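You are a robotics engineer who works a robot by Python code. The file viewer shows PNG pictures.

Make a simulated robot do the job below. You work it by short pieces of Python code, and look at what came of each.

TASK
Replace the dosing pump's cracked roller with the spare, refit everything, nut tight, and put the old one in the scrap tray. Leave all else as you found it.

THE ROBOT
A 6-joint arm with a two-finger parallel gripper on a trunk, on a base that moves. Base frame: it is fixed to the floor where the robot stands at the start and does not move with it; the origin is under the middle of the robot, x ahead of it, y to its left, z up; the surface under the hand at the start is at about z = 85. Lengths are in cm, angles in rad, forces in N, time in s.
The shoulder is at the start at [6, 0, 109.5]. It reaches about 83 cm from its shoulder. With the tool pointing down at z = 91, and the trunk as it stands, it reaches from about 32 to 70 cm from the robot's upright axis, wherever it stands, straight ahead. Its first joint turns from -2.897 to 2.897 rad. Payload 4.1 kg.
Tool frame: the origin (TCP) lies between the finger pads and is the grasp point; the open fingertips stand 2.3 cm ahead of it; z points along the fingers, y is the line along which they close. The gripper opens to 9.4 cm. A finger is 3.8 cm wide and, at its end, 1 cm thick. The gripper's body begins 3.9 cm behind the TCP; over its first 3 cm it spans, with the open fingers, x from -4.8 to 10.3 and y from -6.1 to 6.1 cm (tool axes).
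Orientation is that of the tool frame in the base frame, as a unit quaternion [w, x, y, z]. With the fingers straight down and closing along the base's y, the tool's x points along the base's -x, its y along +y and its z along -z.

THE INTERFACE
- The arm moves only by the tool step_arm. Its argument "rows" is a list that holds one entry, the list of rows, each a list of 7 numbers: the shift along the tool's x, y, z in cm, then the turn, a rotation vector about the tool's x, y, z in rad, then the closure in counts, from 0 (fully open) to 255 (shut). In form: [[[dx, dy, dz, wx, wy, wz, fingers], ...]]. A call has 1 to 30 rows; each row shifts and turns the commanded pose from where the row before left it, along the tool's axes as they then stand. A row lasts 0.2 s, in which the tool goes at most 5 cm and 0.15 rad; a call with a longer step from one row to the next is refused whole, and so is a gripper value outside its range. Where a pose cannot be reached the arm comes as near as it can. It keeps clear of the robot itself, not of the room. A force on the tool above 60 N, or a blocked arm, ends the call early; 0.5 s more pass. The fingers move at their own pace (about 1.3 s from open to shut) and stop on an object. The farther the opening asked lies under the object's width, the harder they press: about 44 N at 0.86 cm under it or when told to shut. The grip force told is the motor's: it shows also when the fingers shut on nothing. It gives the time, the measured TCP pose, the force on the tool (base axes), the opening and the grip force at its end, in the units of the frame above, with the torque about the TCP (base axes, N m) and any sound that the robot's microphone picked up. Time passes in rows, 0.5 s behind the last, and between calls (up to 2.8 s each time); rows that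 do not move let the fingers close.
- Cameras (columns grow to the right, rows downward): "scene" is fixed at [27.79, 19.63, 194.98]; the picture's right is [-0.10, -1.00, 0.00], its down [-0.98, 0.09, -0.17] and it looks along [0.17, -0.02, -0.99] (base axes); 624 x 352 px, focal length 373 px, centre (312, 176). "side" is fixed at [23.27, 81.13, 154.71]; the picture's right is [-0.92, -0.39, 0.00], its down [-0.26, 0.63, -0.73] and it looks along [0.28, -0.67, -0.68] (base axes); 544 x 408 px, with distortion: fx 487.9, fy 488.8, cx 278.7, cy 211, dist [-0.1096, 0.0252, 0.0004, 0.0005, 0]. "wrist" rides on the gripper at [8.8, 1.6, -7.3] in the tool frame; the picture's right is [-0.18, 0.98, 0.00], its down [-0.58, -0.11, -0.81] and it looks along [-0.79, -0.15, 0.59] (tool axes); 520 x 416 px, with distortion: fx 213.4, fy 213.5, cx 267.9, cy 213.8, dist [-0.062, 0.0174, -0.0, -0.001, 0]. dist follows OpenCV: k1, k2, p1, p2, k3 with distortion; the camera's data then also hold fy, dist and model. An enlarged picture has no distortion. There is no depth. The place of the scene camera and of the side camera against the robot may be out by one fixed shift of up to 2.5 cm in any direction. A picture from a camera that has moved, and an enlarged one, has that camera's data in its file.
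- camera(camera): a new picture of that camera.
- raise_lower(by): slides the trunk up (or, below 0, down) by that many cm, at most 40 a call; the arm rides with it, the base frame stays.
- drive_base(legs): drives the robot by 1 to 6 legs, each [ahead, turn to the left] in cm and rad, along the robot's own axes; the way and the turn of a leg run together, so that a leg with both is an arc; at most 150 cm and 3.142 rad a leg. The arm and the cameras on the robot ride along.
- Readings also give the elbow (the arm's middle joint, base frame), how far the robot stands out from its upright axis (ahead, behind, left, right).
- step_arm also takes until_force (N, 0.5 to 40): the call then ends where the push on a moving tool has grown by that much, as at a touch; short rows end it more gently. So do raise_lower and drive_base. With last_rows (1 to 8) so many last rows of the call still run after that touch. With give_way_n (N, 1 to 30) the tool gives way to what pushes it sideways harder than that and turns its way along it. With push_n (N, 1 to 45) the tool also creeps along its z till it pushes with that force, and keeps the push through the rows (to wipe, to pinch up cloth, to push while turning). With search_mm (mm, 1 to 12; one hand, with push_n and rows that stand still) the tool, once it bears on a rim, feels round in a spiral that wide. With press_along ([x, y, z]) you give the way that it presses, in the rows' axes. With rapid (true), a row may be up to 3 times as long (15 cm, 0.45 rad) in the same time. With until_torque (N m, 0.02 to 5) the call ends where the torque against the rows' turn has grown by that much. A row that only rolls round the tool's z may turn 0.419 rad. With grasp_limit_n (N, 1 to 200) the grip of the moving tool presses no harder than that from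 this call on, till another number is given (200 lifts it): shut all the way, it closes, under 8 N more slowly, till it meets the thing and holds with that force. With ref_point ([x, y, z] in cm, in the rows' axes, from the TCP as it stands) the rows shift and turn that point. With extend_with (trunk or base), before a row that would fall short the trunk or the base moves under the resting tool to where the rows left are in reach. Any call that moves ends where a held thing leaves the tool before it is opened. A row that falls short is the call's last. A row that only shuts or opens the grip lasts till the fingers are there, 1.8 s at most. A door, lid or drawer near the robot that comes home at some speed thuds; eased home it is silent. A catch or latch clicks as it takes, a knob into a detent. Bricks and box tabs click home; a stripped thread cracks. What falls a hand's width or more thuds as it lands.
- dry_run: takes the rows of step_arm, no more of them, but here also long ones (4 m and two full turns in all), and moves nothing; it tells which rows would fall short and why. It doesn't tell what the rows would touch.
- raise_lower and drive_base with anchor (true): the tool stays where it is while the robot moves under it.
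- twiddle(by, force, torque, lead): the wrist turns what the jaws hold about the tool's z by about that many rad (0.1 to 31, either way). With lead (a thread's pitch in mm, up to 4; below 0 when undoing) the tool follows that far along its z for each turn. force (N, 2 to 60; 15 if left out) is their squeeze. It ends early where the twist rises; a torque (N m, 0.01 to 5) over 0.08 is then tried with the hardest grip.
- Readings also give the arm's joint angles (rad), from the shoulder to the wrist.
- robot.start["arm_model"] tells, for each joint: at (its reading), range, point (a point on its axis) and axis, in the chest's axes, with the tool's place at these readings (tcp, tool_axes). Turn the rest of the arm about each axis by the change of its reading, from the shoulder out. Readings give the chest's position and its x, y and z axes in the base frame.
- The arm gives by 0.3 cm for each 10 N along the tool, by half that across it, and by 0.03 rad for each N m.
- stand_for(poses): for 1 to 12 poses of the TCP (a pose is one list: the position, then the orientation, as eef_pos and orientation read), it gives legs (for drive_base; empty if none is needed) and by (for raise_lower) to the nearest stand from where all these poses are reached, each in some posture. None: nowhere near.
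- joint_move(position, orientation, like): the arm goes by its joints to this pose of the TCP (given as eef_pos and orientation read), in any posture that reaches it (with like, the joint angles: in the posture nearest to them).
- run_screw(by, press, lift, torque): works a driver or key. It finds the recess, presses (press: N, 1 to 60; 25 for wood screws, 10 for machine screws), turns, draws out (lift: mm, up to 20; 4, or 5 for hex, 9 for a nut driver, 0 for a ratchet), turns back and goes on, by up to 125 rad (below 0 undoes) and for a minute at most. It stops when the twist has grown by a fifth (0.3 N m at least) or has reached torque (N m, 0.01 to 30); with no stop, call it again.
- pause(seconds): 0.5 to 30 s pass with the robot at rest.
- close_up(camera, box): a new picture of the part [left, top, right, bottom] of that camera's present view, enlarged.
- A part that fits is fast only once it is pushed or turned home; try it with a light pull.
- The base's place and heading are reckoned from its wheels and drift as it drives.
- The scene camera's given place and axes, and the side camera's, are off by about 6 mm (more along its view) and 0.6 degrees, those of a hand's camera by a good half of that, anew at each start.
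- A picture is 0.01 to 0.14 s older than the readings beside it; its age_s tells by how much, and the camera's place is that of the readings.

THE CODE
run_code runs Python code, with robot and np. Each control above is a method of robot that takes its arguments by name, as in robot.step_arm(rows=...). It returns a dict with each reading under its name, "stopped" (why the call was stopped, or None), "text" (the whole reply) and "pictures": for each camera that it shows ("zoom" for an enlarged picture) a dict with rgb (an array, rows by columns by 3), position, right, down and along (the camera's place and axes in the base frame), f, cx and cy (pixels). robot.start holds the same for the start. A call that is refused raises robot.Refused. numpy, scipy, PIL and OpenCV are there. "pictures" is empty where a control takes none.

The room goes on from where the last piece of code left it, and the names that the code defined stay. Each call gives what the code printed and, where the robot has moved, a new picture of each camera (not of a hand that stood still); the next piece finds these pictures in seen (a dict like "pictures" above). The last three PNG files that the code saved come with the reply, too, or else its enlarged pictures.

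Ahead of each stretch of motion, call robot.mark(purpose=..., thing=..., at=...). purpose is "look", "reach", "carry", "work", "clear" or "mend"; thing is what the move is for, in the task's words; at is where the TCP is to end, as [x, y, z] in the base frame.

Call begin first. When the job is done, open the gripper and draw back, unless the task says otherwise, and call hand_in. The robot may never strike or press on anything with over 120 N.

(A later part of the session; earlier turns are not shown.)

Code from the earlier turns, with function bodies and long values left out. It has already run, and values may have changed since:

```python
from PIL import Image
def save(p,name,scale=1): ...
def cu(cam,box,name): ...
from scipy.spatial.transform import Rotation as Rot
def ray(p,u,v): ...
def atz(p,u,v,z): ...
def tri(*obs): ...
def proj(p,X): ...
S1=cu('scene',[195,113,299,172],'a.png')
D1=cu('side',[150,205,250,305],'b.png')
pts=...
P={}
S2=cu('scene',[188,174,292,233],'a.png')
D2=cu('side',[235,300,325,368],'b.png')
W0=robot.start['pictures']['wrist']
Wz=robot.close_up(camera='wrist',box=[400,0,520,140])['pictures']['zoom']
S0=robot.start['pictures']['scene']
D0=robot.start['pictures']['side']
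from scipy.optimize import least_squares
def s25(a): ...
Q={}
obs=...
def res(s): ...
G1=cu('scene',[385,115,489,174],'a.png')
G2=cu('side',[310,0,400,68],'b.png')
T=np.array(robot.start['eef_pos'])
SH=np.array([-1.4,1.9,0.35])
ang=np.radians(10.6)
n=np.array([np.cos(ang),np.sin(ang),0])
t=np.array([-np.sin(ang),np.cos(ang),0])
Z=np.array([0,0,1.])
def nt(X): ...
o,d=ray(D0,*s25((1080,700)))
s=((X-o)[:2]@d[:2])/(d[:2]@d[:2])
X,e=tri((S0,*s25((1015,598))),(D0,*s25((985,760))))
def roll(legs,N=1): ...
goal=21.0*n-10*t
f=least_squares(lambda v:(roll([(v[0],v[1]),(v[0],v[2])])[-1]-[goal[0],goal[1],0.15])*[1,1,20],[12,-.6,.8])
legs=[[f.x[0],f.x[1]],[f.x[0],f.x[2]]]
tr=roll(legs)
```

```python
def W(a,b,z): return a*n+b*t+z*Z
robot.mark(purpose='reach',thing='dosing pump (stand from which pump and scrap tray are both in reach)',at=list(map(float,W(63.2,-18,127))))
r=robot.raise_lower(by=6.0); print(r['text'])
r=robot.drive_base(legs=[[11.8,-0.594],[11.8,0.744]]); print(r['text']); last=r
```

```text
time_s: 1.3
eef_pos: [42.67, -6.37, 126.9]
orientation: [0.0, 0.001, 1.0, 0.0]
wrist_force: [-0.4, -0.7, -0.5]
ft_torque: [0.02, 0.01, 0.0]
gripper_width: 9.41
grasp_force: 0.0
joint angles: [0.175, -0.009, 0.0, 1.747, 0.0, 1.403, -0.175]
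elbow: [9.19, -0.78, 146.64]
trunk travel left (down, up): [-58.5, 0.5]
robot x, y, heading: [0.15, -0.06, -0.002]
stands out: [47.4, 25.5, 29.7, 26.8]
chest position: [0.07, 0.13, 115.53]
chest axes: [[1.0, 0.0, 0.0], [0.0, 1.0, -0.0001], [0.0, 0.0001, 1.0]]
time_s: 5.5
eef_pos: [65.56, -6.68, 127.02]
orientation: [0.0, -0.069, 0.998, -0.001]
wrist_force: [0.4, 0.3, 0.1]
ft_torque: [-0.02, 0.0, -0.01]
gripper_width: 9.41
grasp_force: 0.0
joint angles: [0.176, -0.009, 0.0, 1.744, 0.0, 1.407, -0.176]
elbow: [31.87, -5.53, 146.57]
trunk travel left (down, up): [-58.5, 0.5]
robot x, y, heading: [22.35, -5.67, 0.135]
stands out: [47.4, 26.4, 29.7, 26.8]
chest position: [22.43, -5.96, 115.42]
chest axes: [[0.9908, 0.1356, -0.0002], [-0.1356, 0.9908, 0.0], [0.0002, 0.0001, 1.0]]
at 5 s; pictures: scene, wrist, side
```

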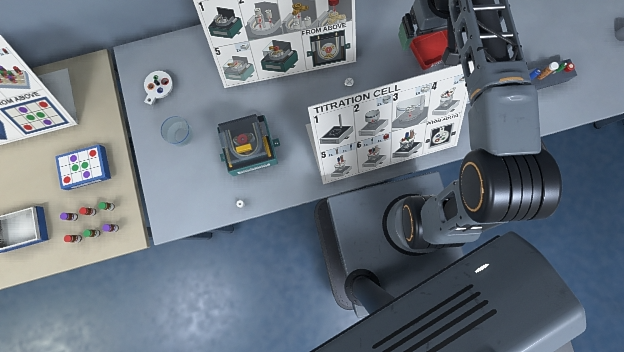

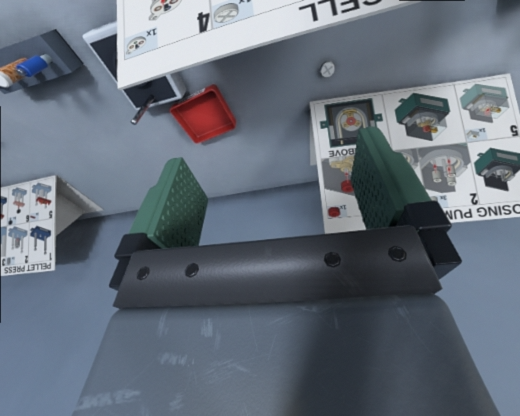

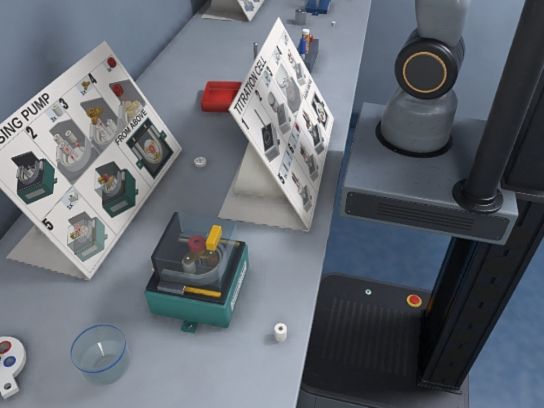

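```python
def q2R(q): return Rot.from_quat([q[1],q[2],q[3],q[0]]).as_matrix()
def Ryaw(deg):
    a=np.radians(deg); x=-np.array([np.cos(a),np.sin(a),0]); z=-Z; return np.stack([x,np.cross(z,x),z],1)
def yawof(R): return np.degrees(np.arctan2(-R[1,0],-R[0,0]))
WT=dict(seen['wrist']); WTz=robot.close_up(camera='wrist',box=[130,50,280,170])['pictures']['zoom']
CMD={'p':np.array(last['eef_pos'],float),'R':Ryaw(7.8),'g':0}
LOG=[]
def g_of(w): return int(round(np.clip(255*(1-w/9.4),0,255)))
def mkrows(poses):
    p,R=CMD['p'].copy(),CMD['R'].copy(); rows=[]
    for q,S,g in poses:
        rows.append([*map(float,R.T@(q-p)),*map(float,Rot.from_matrix(R.T@S).as_rotvec()),int(g)]); p,R=q,S
    return rows
def plan(way,R=None,g=None,v=3.5,w=0.11,rad=4.0,rspan=(0,1),gspan=(0,1),nmin=2):
    pts=[CMD['p'].copy()]+[np.array(x,float) for x in way]
    path=[pts[0]]
    for i in range(1,len(pts)-1):
        a,b,c=pts[i-1],pts[i],pts[i+1]; la,lc=np.linalg.norm(b-a),np.linalg.norm(c-b)
        rr=rad[i-1] if isinstance(rad,(list,tuple)) else rad
        p0=b+(a-b)/la*min(rr,la*.5); p2=b+(c-b)/lc*min(rr,lc*.5)
        for s in np.linspace(0,1,12): path.append((1-s)**2*p0+2*s*(1-s)*b+s*s*p2)
    path.append(pts[-1]); path=np.array(path)
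    L=np.r_[0,np.cumsum(np.linalg.norm(np.diff(path,axis=0),axis=1))]
    R0=CMD['R']; R=R0 if R is None else R; rv=Rot.from_matrix(R0.T@R).as_rotvec()
    g0=CMD['g']; g=g0 if g is None else g
    N=nmin
    while True:
        k=np.arange(N); sp=np.minimum(1,np.minimum(k+1,N-k)/3.); s=np.cumsum(sp)/sp.sum(); ds=(sp/sp.sum()).max()
        if ds*L[-1]<=v and ds*np.linalg.norm(rv)/(rspan[1]-rspan[0])<=w: break
        N+=1
    out=[]
    for u in s:
        q=np.array([np.interp(u*L[-1],L,path[:,j]) for j in range(3)]) if L[-1]>1e-9 else pts[-1]
        ur=np.clip((u-rspan[0])/(rspan[1]-rspan[0]),0,1); ug=np.clip((u-gspan[0])/(gspan[1]-gspan[0]),0,1)
        out.append((q,R0@Rot.from_rotvec(rv*ur).as_matrix(),round(g0+(g-g0)*ug)))
    return out
def rep(r):
    p=np.array(r['eef_pos']); R=q2R(r['orientation']); F=np.array(r['wrist_force'])
    print('t',r['time_s'],'meas',nt(p),'yaw %.1f'%yawof(R),'tilt',np.round(np.degrees(nt(R[:,2])[:2]),2),'| cmd',nt(CMD['p']),'%.1f'%yawof(CMD['R']),'| F',np.round(nt(F),1),'T',np.round(nt(np.array(r['ft_torque'])),2),'w',r['gripper_width'],'gf',r['grasp_force'],'stop:',r['stopped'])
    known=('time_s','eef_pos','orientation','wrist_force','ft_torque','gripper_width','grasp_force','joint angles','elbow','trunk travel','robot x','stands out','chest ')
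    for l in r['text'].splitlines():
        if not any(l.startswith(k+':') or (k in('trunk travel','robot x','chest ') and l.startswith(k)) for k in known): print('   >',l)
def run(poses,**kw):
    global last
    for i in range(0,len(poses),30):
        ch=poses[i:i+30]
        r=robot.step_arm(rows=[mkrows(ch)],**kw); last=r
        CMD['p'],CMD['R'],CMD['g']=ch[-1][0].copy(),ch[-1][1].copy(),ch[-1][2]
        rep(r)
        if r['stopped'] or 'push_n' in kw or 'give_way_n' in kw:
            CMD['p']=np.array(r['eef_pos'],float); break
        LOG.append((CMD['p'].copy(),np.array(r['eef_pos']),r['joint angles']))
    return r
def hold(k=1,g=None): return [(CMD['p'].copy(),CMD['R'].copy(),CMD['g'] if g is None else g)]*k
def mark(purpose,thing,at): robot.mark(purpose=purpose,thing=thing,at=[round(float(x),2) for x in at])
pl=plan([W(58,25,123),W(58,27,107)],R=Ryaw(100.6),g=g_of(4.5),rad=10,rspan=(0,.85))
print(len(pl)); print(robot.dry_run(rows=[mkrows(pl)])['text'])
mark('reach',"pump cover's handle",W(58,27,100.6))
r=run(pl)
```

```text
20
every row is in reach
t 9.9 meas [ 58.07  27.07 107.  ] yaw 100.7 tilt [0.1  0.23] | cmd [ 58.  27. 107.] 100.6 | F [0.6 0.5 0.5] T [ 0.04 -0.03 -0.01] w 4.49 gf 0.0 stop: None
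   > joints allow a turn about the tool's z of: [3.665, -2.269]
at 10 s; pictures: scene, wrist, side, 029_zoom.png
```

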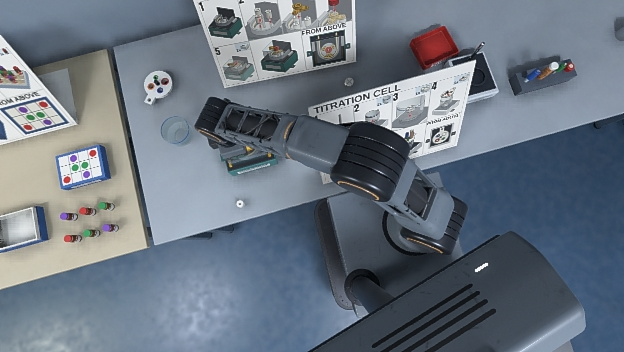

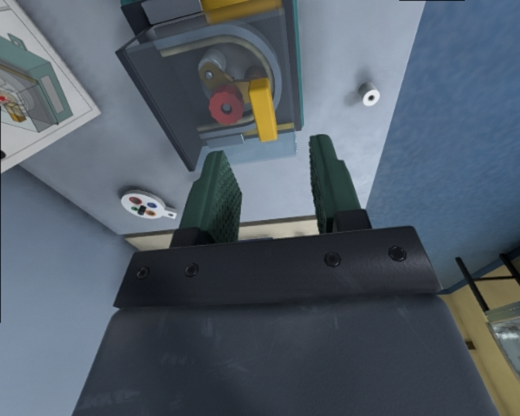

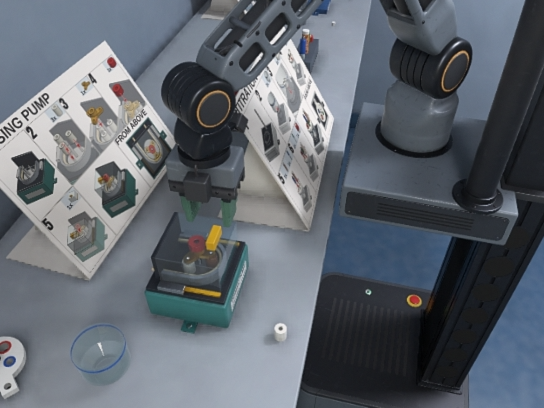

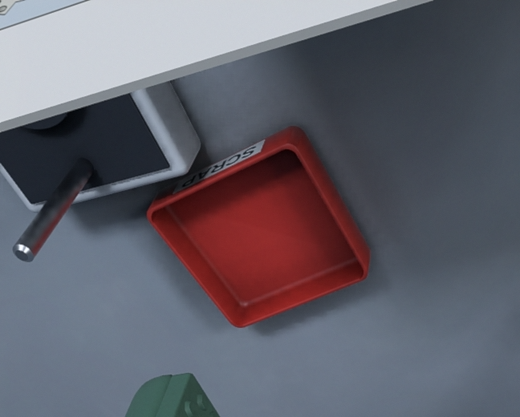

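```python
from PIL import ImageDraw
def show(p,name,marks=(),scale=2):
    im=Image.fromarray(np.asarray(p['rgb']).astype(np.uint8)); im=im.resize((im.width*scale,im.height*scale),Image.LANCZOS); d=ImageDraw.Draw(im)
    for X in marks:
        u,v=(proj(p,X)+.5)*scale-.5; d.line([u-4,v,u+4,v],fill=(255,0,255)); d.line([u,v-4,u,v+4],fill=(255,0,255))
    im.save(name)
def zoom(cam,box):
    p=robot.close_up(camera=cam,box=[int(b) for b in box])['pictures']['zoom']; p=dict(p)
    p['cmd']=(CMD['p'].copy(),CMD['R'].copy()); p['meas']=(np.array(last['eef_pos']),q2R(last['orientation'])); p['w']=last['gripper_width']; return p
def tips(w=None,outer=False):
    w=last['gripper_width'] if w is None else w
    return [CMD['p']+CMD['R']@np.array([sx*1.9,sy*(w/2+o),2.3]) for sx in(1,-1) for sy in(1,-1) for o in ((0,1) if outer else (0,))]
A1=zoom('wrist',[110,0,330,176]); A2=zoom('wrist',[170,70,400,254]); A3=zoom('side',[150,175,260,258])
show(A1,'a.png',[P[k]+SH for k in P]); show(A2,'b.png',tips(outer=True)+[P['spare']+SH]); show(A3,'c.png',[x-SH for x in tips(outer=True)])
print({k:v for k,v in A1.items() if k!='rgb'})
```

```text
{'position': array([ 51.98,  28.34, 114.4 ]), 'right': array([-1.   , -0.002, -0.   ]), 'down': array([-0.001,  0.59 ,  0.807]), 'along': array([-0.001,  0.807, -0.59 ]), 'f': 473.9, 'cx': 371.9, 'cy': 501.4, 'age_s': 0.029, 'cmd': (array([ 52.044,  37.208, 107.   ]), array([[ 0.184, -0.983,  0.   ],
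       [-0.983, -0.184,  0.   ],
       [ 0.   ,  0.   , -1.   ]])), 'meas': (array([ 52.1 ,  37.29, 107.  ]), array([[ 0.186, -0.983,  0.001],
       [-0.983, -0.186,  0.004],
       [-0.004, -0.002, -1.   ]])), 'w': 4.49}
at 10 s; pictures: a.png, b.png, c.png
```

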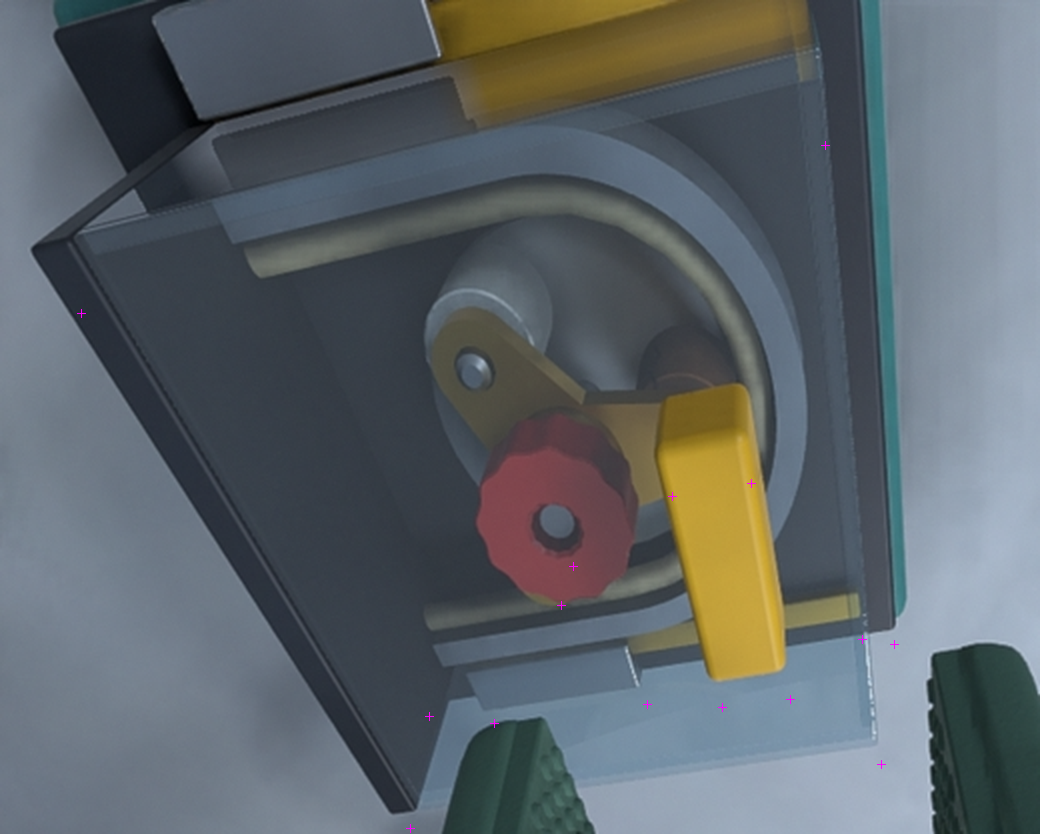

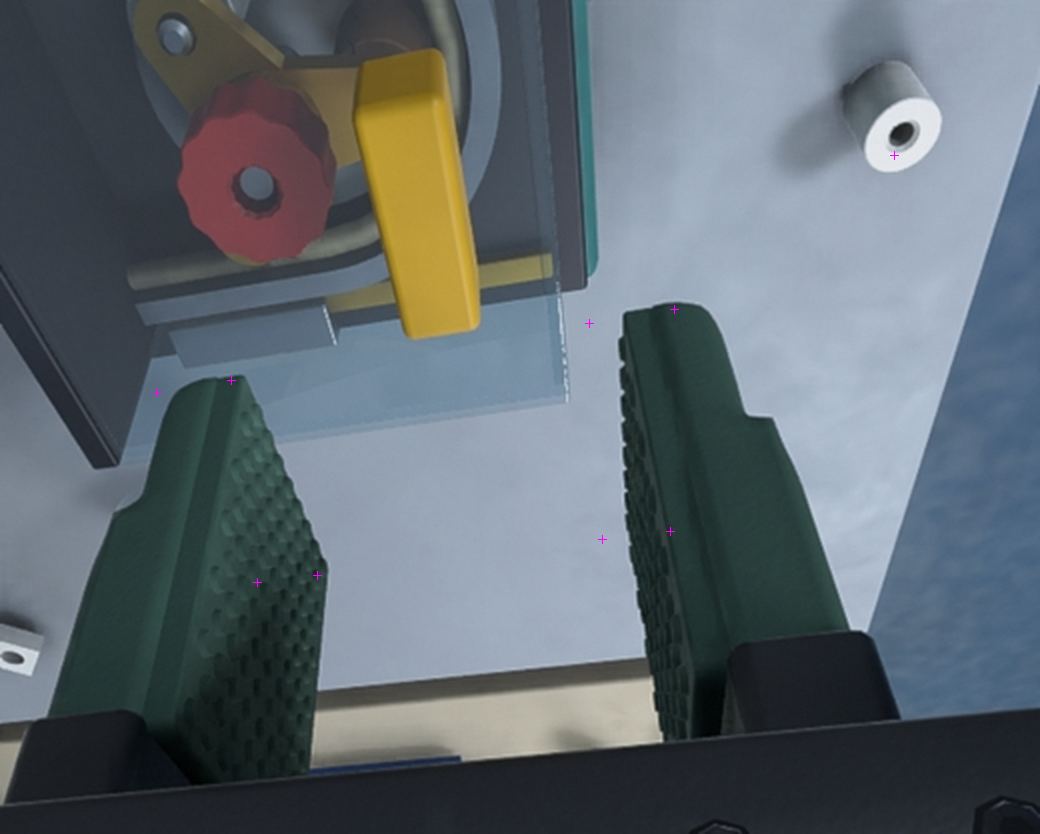

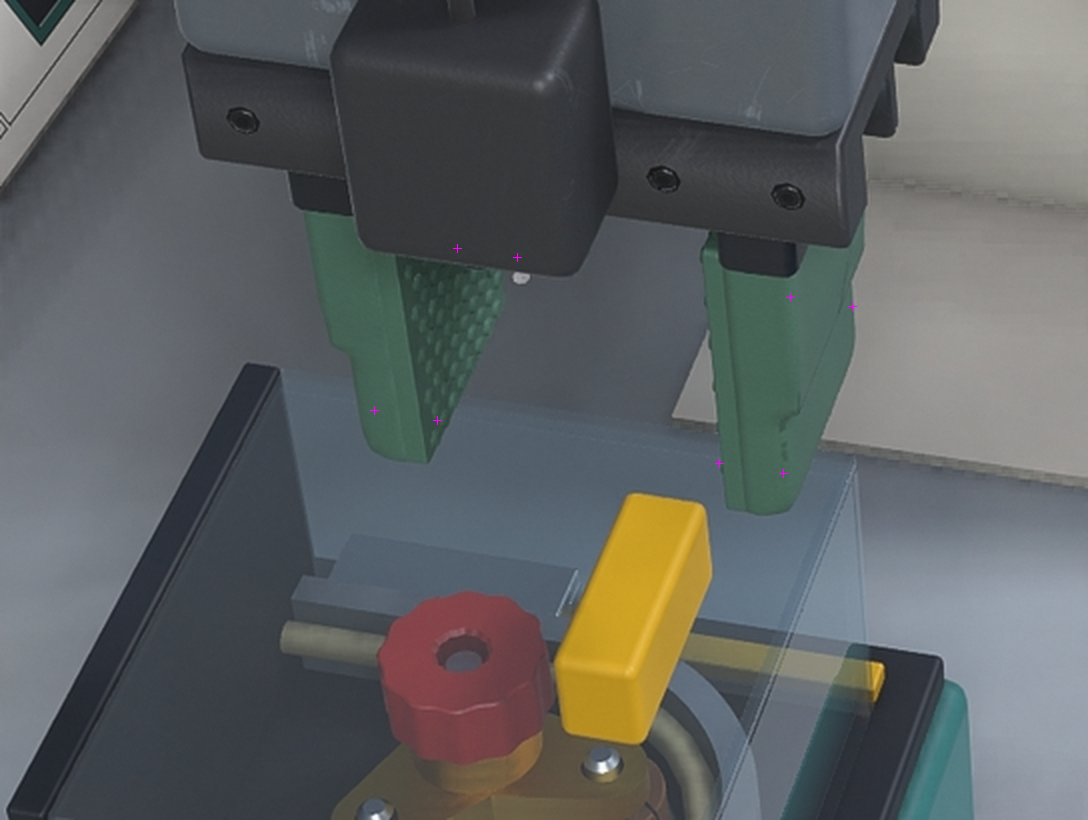

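```python
def s2(a): return ((a[0]+.5)/2-.5,(a[1]+.5)/2-.5)
def camR(p):
    M=np.stack([p['right'],p['down'],p['along']],1); u,s,vt=np.linalg.svd(M); return u@vt
mp,mR=A1['meas']; MP=mR.T@(A1['position']-mp); MR=mR.T@camR(A1); print(MP,MR)
W0=dict(W0); W0['cmd']=(np.array(robot.start['eef_pos']),q2R(robot.start['orientation'])); W0['w']=9.41
OBS=[]  # (cam,pic,name,uv,sigma_px)
for k,(a,b) in pts.items():
    if k.startswith('rail'): continue
    sg=1.0 if k in('nut','pinL') else 2
    OBS+=[('scene',S1,k,s2(a),sg),('side',D1,k,s2(b),sg)]
OBS+=[('scene',S2,'spare',(312,178),1),('side',D2,'spare',(275,168),1),('wrist',A2,'spare',s2((903,134)),1),('scene',S1,'pinR',s2((654,268)),1)]
for k,a in dict(nut=(557,528),pinR=(474,372),wallBR=(32,250),wallBL=(391,812),covFR=(820,50),covFL=(877,742),hBR=(658,440),hFR=(742,428),hBL=(710,682),hFL=(786,670),deckFL=(895,628)).items():
    OBS.append(('wrist',A1,k,s2(a),1 if k in('nut','pinR') else 2))
for k,a,b in [('tTL',(770,268),(572,273)),('tBL',(810,459),(775,573)),('tTR',(1190,151),(697,45)),('dBL',(562,220),(224,696)),('dBR',(889,155),(454,372)),('stir',(872,203),(500,401)),('rod',(1208,108),(638,108))]:
    OBS+=[('scene',S0,k,s25(a),.8),('side',D0,k,s25(b),.8)]; P[k]=Q[k]
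WT['cmd']=WTz['cmd']=(np.array([65.56,-6.68,127.02]),Ryaw(7.8))
OBS+=[('wrist',WT,'stir',(327,70),1),('wrist',WTz,'rod',(24,252),2),('wrist',WT,'dBR',(309,101),1),('wrist',WT,'dBL',(511,74),1)]
P['pinR']=W(62.3,25.1,95.2)-SH
FOBS=[('wrist',A2,(1,1),s2((624,311)),1.5),('wrist',A2,(1,-1),s2((243,376)),1.5),('wrist',A2,(-1,-1),s2((328,568)),2),
('side',A3,(-1,-1),s2((430,462)),1.5),('side',A3,(-1,1),s2((728,512)),1.5),
('wrist',W0,(1,-1),s25((457,397)),1),('wrist',W0,(-1,-1),s25((519,497)),1),('wrist',W0,(1,1),s25((897,323)),1)]
EXTRA=[]
CAL=np.zeros(24)
def cor(cam,p,c=None):
    c=CAL if c is None else c; q=dict(p)
    if cam=='wrist':
        tp,tR=p['cmd']; q['position']=tp+tR@(MP+c[15:18]); M=tR@Rot.from_rotvec(c[18:21]).as_matrix()@MR
    else:
        o=3 if cam=='scene' else 9; q['position']=p['position']+c[:3]+c[o:o+3]; M=Rot.from_rotvec(c[o+3:o+6]).as_matrix()@camR(p)
    q['right'],q['down'],q['along']=M.T; return q
PT={k:P[k]+SH for k in P}
def BA(verbose=True):
    global CAL
    names=sorted({o[2] for o in OBS}); ix={k:24+3*i for i,k in enumerate(names)}
    x0=np.r_[CAL,np.concatenate([PT[k] for k in names])]
    sig=np.r_[[2.]*3,[.6]*3,[.01]*3,[.6]*3,[.01]*3,[.3]*3,[.005]*3,.05,.15,.05]
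    def rs(x):
        c=x[:24]; r=list(c/sig); cache={}
        def C(cam,p):
            if id(p) not in cache: cache[id(p)]=cor(cam,p,c)
            return cache[id(p)]
        for cam,p,k,uv,s in OBS: r+=list((proj(C(cam,p),x[ix[k]:ix[k]+3])-uv)/s)
        for cam,p,(sx,sy),uv,s in FOBS:
            X=p['cmd'][0]+p['cmd'][1]@np.array([sx*(1.9+c[21]),sy*(p['w']/2+c[22]),2.3+c[23]]); r+=list((proj(C(cam,p),X)-uv)/s)
        G=lambda k:x[ix[k]:ix[k]+3]
        for a,b in [('wallBL','wallBR'),('covFL','covFR'),('deckFL','deckBL'),('pinL','pinR'),('tTL','tTR'),('dBL','dBR'),('dBL','tBL')]: r.append((G(a)[2]-G(b)[2])/.08)
        for fn in EXTRA: r+=list(np.atleast_1d(fn(G)))
        return np.array(r)
    f=least_squares(rs,x0,loss='soft_l1',x_scale='jac'); CAL=f.x[:24]; cov=np.linalg.pinv(f.jac.T@f.jac); sd=np.sqrt(np.diag(cov))
    for k in names:
        PT[k]=f.x[ix[k]:ix[k]+3]
        if verbose: print(k,nt(PT[k]),np.round(sd[ix[k]:ix[k]+3],2))
    r=rs(f.x); print('CAL',CAL,'rms',np.sqrt((r**2).mean()))
    for i,o in enumerate(OBS+FOBS):
        if np.abs(r[24+2*i:26+2*i]).max()>2: print('  big',o[0],o[2],r[24+2*i:26+2*i])
BA()
```

```text
[ 8.741  1.768 -7.439] [[-0.184 -0.583 -0.791]
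 [ 0.983 -0.11  -0.148]
 [-0.001 -0.805  0.593]]
covFL [56.205 31.511 98.188] [0.06 0.08 0.11]
covFR [56.139 21.043 98.159] [0.05 0.06 0.12]
dBL [82.726 28.881 85.736] [0.22 0.2  0.23]
dBR [ 79.558 -12.835  85.722] [0.25 0.26 0.25]
deckBL [68.648 32.89  91.831] [0.12 0.12 0.15]
deckFL [55.343 33.035 91.841] [0.08 0.09 0.15]
deckFR [55.263 19.578 91.998] [0.1  0.1  0.21]
flL [56.164 32.279 92.463] [0.12 0.1  0.2 ]
flR [56.117 20.287 92.307] [0.09 0.1  0.2 ]
hBL [ 59.006  28.197 100.011] [0.06 0.07 0.12]
hBR [58.943 24.268 99.924] [0.05 0.06 0.12]
hFL [ 57.702  28.23  100.006] [0.06 0.07 0.11]
hFR [ 57.725  24.286 100.028] [0.05 0.06 0.12]
nut [61.419 26.228 97.709] [0.05 0.05 0.1 ]
pinL [62.568 28.155 95.55 ] [0.07 0.07 0.12]
pinR [62.533 24.331 95.554] [0.06 0.06 0.14]
rod [ 68.628 -44.468  99.695] [0.35 0.46 0.56]
spare [46.129 32.898 87.348] [0.09 0.08 0.15]
stir [73.737 -8.894 85.991] [0.22 0.2  0.34]
tBL [45.174  7.814 85.733] [0.18 0.2  0.24]
tTL [ 60.367   7.932 111.414] [0.18 0.22 0.25]
tTR [ 60.238 -33.996 111.406] [0.27 0.36 0.26]
wallBL [67.16  31.46  98.188] [0.09 0.09 0.12]
wallBR [67.073 20.96  98.207] [0.09 0.07 0.12]
CAL [-0.157  1.087  0.375 -0.36  -0.156 -0.041  0.004  0.003 -0.002  0.338
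  0.258  0.075 -0.001  0.009 -0.013 -0.209 -0.366  0.078  0.001 -0.002
  0.    -0.051  0.095 -0.002] rms 0.42421833593798186
at 10 s; pictures: none, as the robot has not moved
```

```python
PY=10.2
HND=W(58.35,26.25,100.85)
mark('reach',"pump cover's handle",HND)
r=run(plan([HND],R=Ryaw(90+PY),g=g_of(3.0),v=1.5))
B1=zoom('wrist',[150,60,390,252]); B3=zoom('side',[150,205,250,305])
show(cor('wrist',B1),'a.png',list(PT.values())+tips()); show(cor('side',B3),'b.png',tips())
```

```text
t 11.5 meas [ 58.269  26.28  100.89 ] yaw 100.4 tilt [0. 0.] | cmd [ 58.35  26.25 100.85] 100.2 | F [-1.   0.4 -0.6] T [-0.02  0.01  0.02] w 2.98 gf 0.1 stop: None
   > joints allow a turn about the tool's z of: [3.665, -2.269]
at 12 s; pictures: scene, wrist, side, a.png, b.png
```

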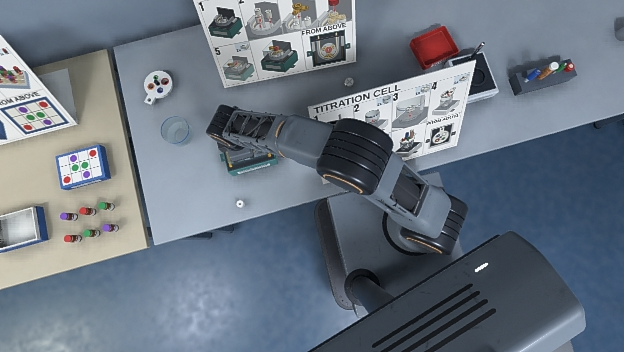

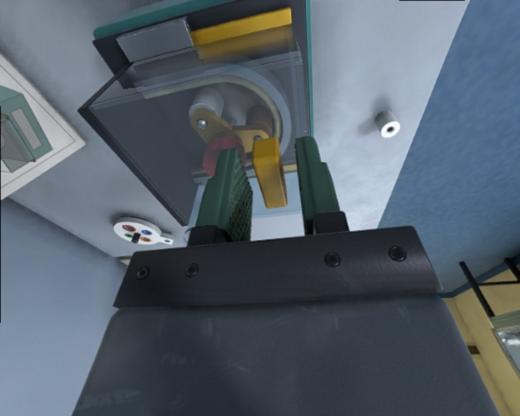

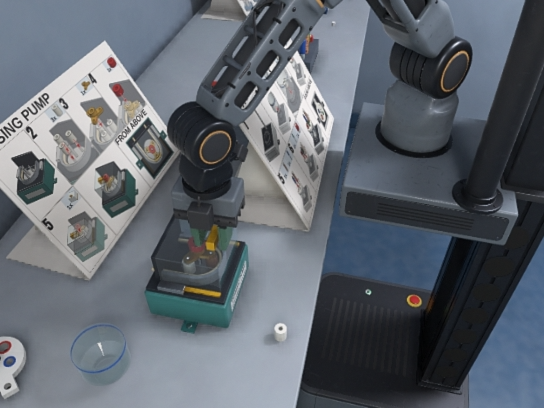

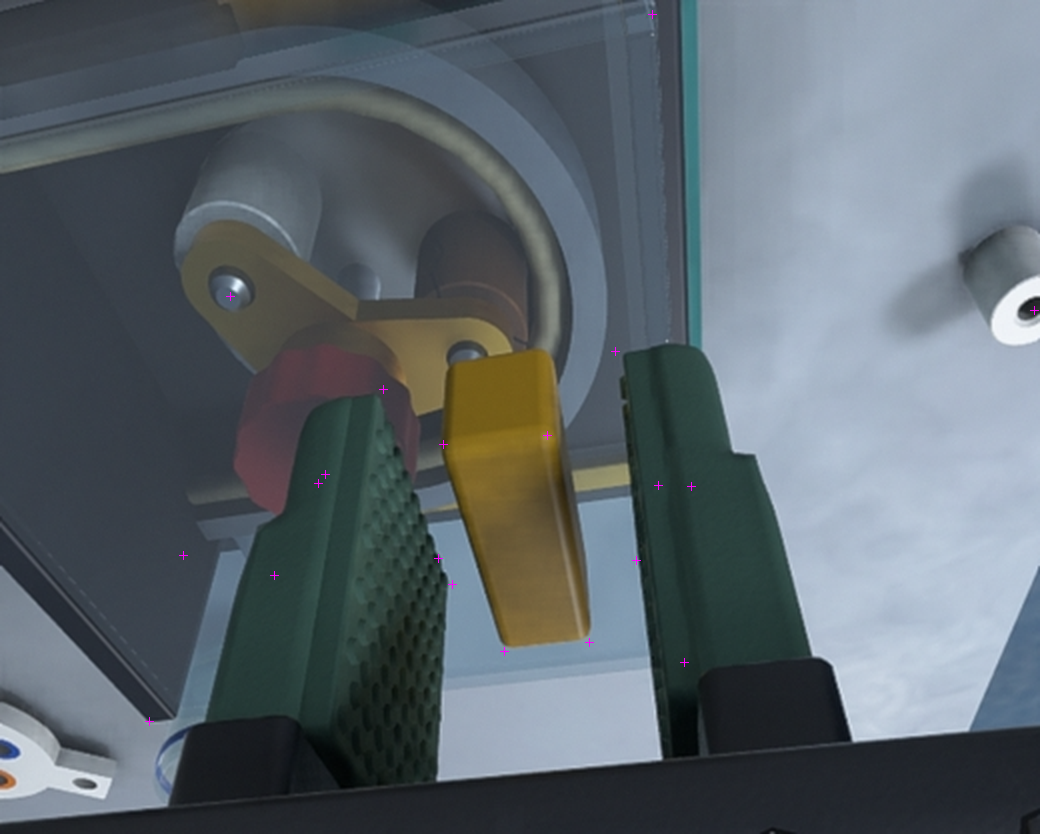

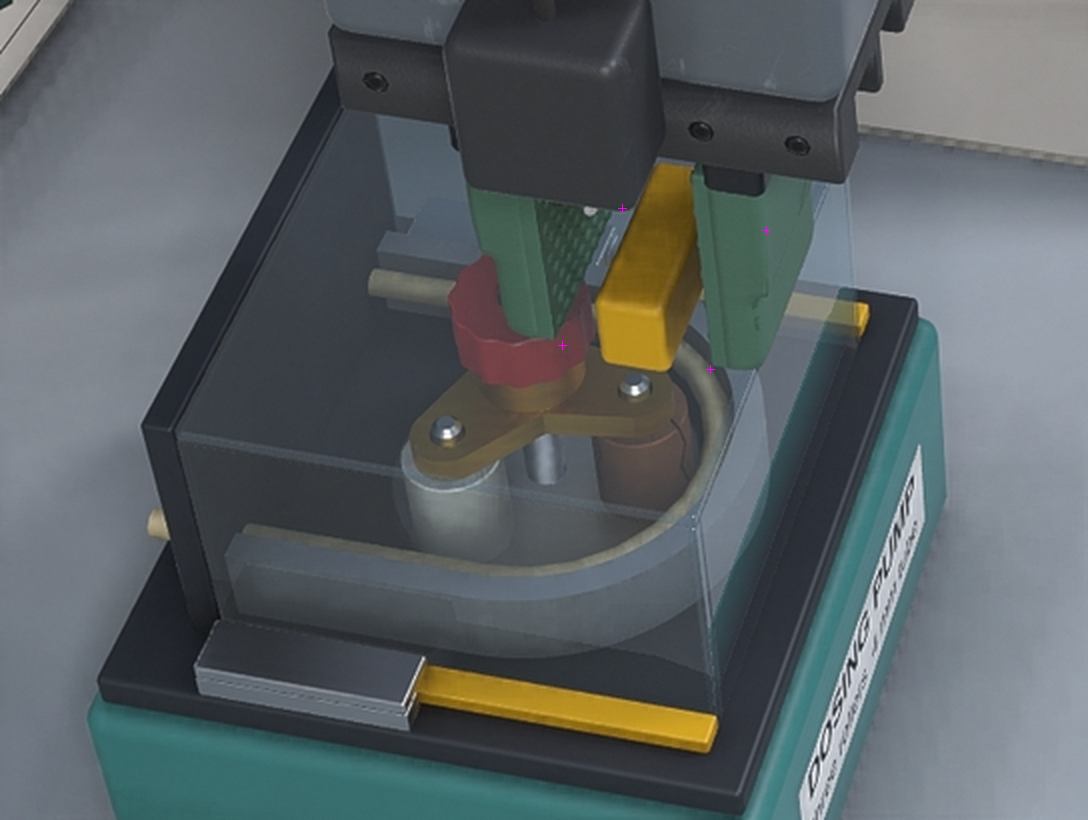

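```python
B2=zoom('wrist',[60,0,320,208]); B4=zoom('wrist',[345,90,432,160])
pn=np.array([np.cos(np.radians(PY)),np.sin(np.radians(PY)),0]); pt=np.cross(Z,pn)
r=run(hold(1,255)+hold(2,255),grasp_limit_n=35)
mark('work','pump cover (slide it out of its rails)',HND-5.8*pn)
r=run(plan([HND-5.8*pn],v=0.5),until_force=15)
C1=zoom('wrist',[20,0,300,224]); C3=zoom('side',[150,205,290,310])
show(C1,'a.png'); show(C3,'b.png'); show(B4,'c.png')
```

```text
t 13.1 meas [ 58.296  26.265 100.9  ] yaw 100.4 tilt [0. 0.] | cmd [ 58.35  26.25 100.85] 100.2 | F [-0.7  0.8 -0.8] T [ 0.06  0.04 -0.04] w 1.33 gf 33.9 stop: None
   > mean force: [-0.03, -0.03, 0.07]
   > joints allow a turn about the tool's z of: [3.665, -2.269]
t 16.4 meas [ 52.539  26.325 100.78 ] yaw 100.4 tilt [0. 0.] | cmd [ 52.55  26.29 100.85] 100.2 | F [ 0.4 -0.2  0.4] T [-0.11 -0.02  0.  ] w 1.33 gf 34.1 stop: None
   > joints allow a turn about the tool's z of: [3.491, -2.269]
at 16 s; pictures: scene, wrist, side, a.png, b.png, c.png
```

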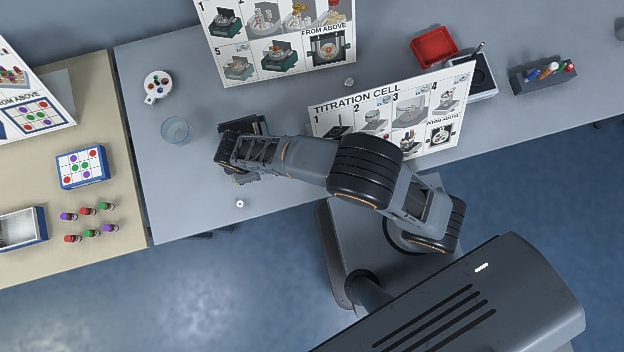

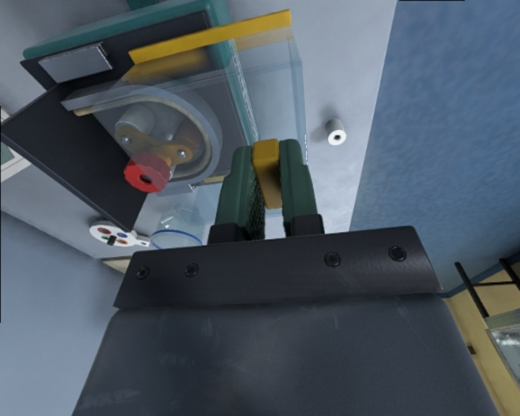

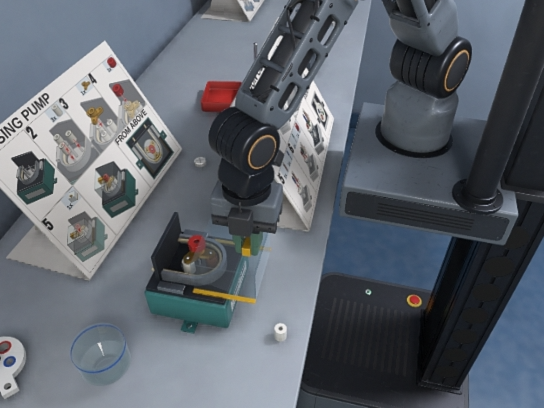

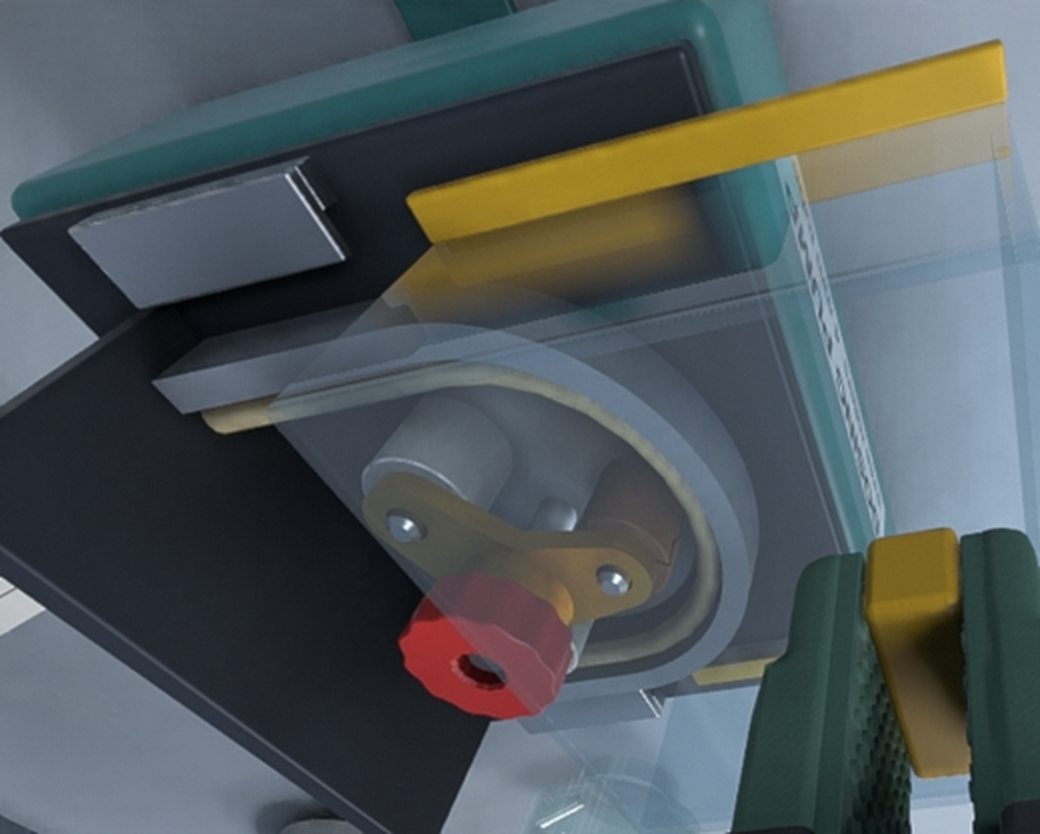

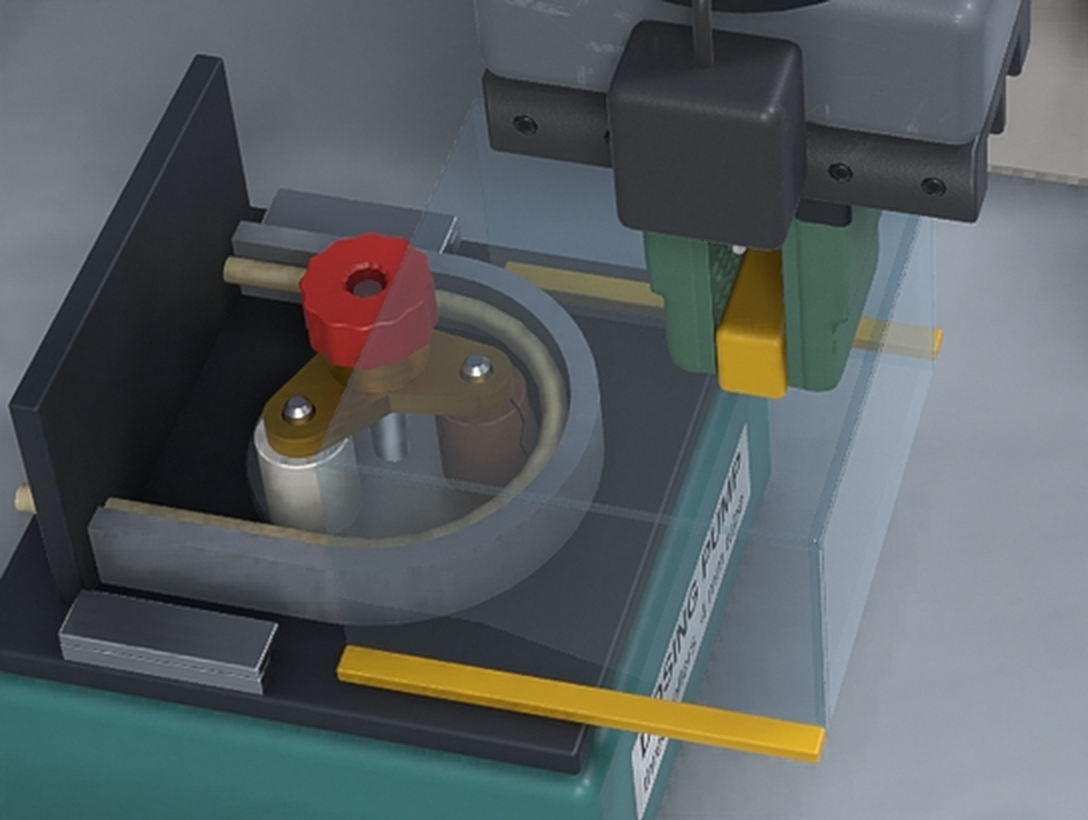

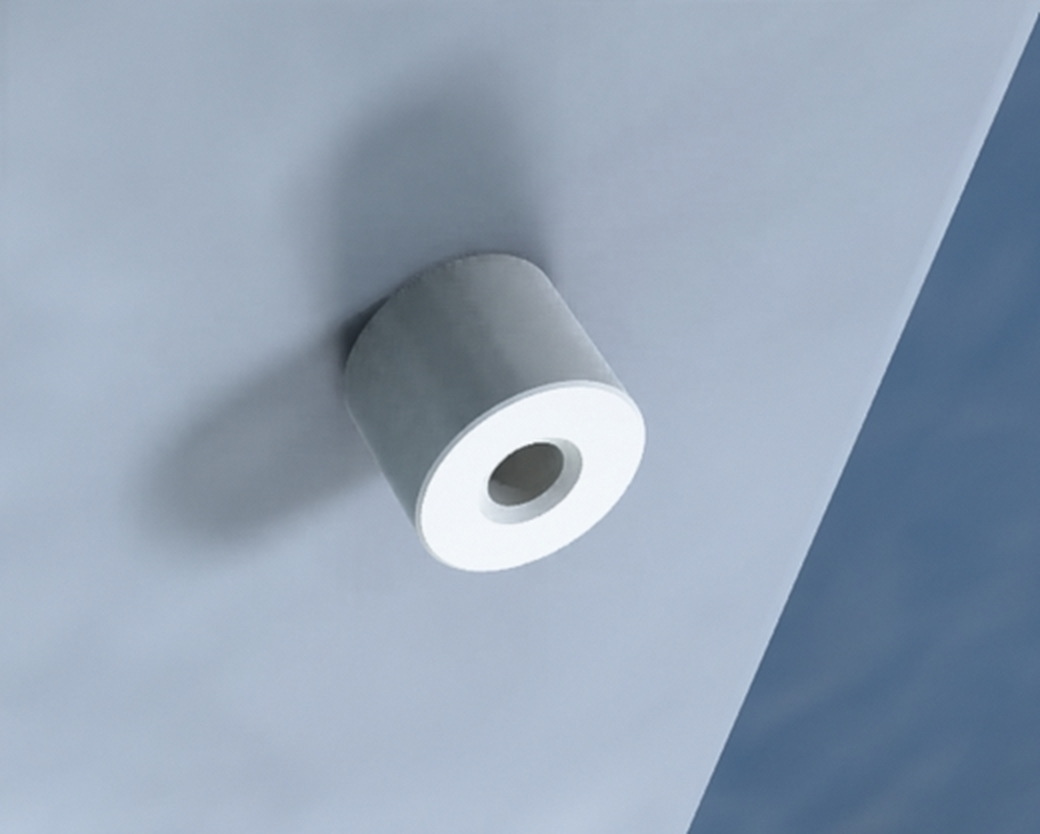

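```python
mark('carry','pump cover (set it aside on the bench)',W(48,45,94.1))
pl=plan([W(48,26.4,103.8),W(48,45,103),W(48,45,95.2)],v=2.5,rad=[2,4])
print(robot.dry_run(rows=[mkrows(pl+[(W(48,45,93),CMD['R'],255)])])['text'])
r=run(pl)
r=run(plan([W(48,45,93.3)],v=0.15),until_force=3)
```

```text
every row is in reach
t 19.6 meas [48.058 44.947 95.1  ] yaw 100.4 tilt [0. 0.] | cmd [48.  45.  95.2] 100.2 | F [ 0.1 -0.  -1.2] T [0.04 0.02 0.02] w 1.33 gf 34.3 stop: None
   > joints allow a turn about the tool's z of: [3.316, -2.618]
t 22.6 meas [48.071 45.015 93.88 ] yaw 100.4 tilt [0. 0.] | cmd [48.  45.  93.3] 100.2 | F [ 0.4 -0.6  1.3] T [-0.12  0.    0.  ] w 1.33 gf 34.3 stop: stopped in row 13: the force on the tool changed by as much as was asked; the commanded pose now lies on the row's line, as far along as the tool got
   > joints allow a turn about the tool's z of: [3.316, -2.618]
   > stopped in row 13: the force on the tool changed by as much as was asked; the commanded pose now lies on the row's line, as far along as the tool got
at 23 s; pictures: scene, wrist, side
```

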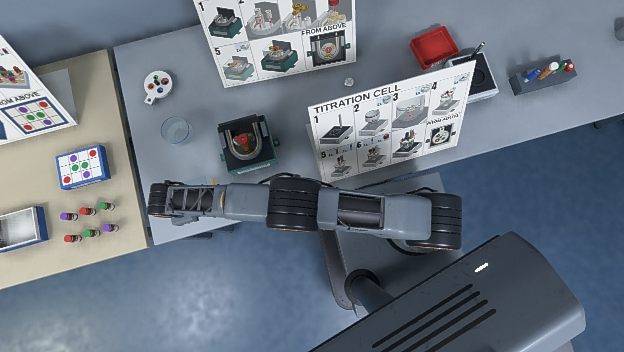

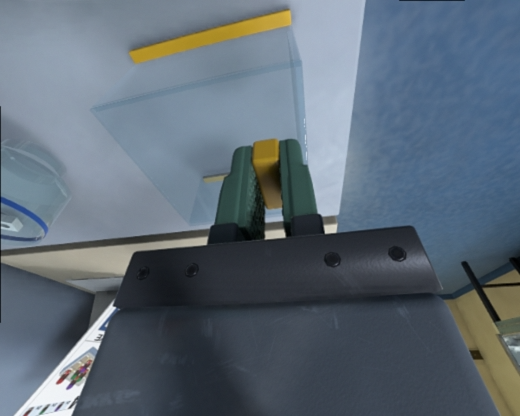

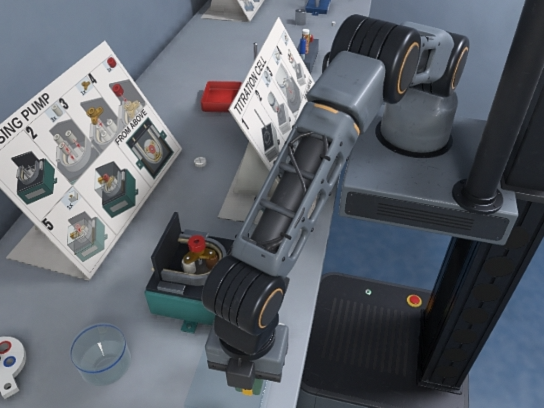

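```python
CMD['p']=W(48,45,93.9); COV=CMD['p'].copy()
def run(poses,**kw):
    global last
    for i in range(0,len(poses),30):
        ch=poses[i:i+30]; p0=CMD['p'].copy()
        r=robot.step_arm(rows=[mkrows(ch)],**kw); last=r
        CMD['p'],CMD['R'],CMD['g']=ch[-1][0].copy(),ch[-1][1].copy(),ch[-1][2]
        m=np.array(r['eef_pos'],float)
        if r['stopped']:
            P_=[p0]+[c[0] for c in ch]; best=(1e9,m)
            for a,b in zip(P_[:-1],P_[1:]):
                d=b-a; s=np.clip((m-a)@d/max(d@d,1e-12),0,1); q=a+s*d
                if np.linalg.norm(q-m)<best[0]: best=(np.linalg.norm(q-m),q)
            CMD['p']=best[1]; rep(r); break
        rep(r)
        LOG.append((CMD['p'].copy(),m,r['joint angles']))
    return r
S3=zoom('scene',[195,113,299,172]); D3=zoom('side',[155,222,245,290])
show(cor('scene',S3),'a.png',[PT[k] for k in('nut','pinL','pinR')]); show(cor('side',D3),'b.png',[PT[k] for k in('nut','pinL','pinR')]); show(cor('wrist',C1),'c.png',[PT[k] for k in('nut','pinL','pinR','deckFR')])
```

```text
at 23 s; pictures: a.png, b.png, c.png
```

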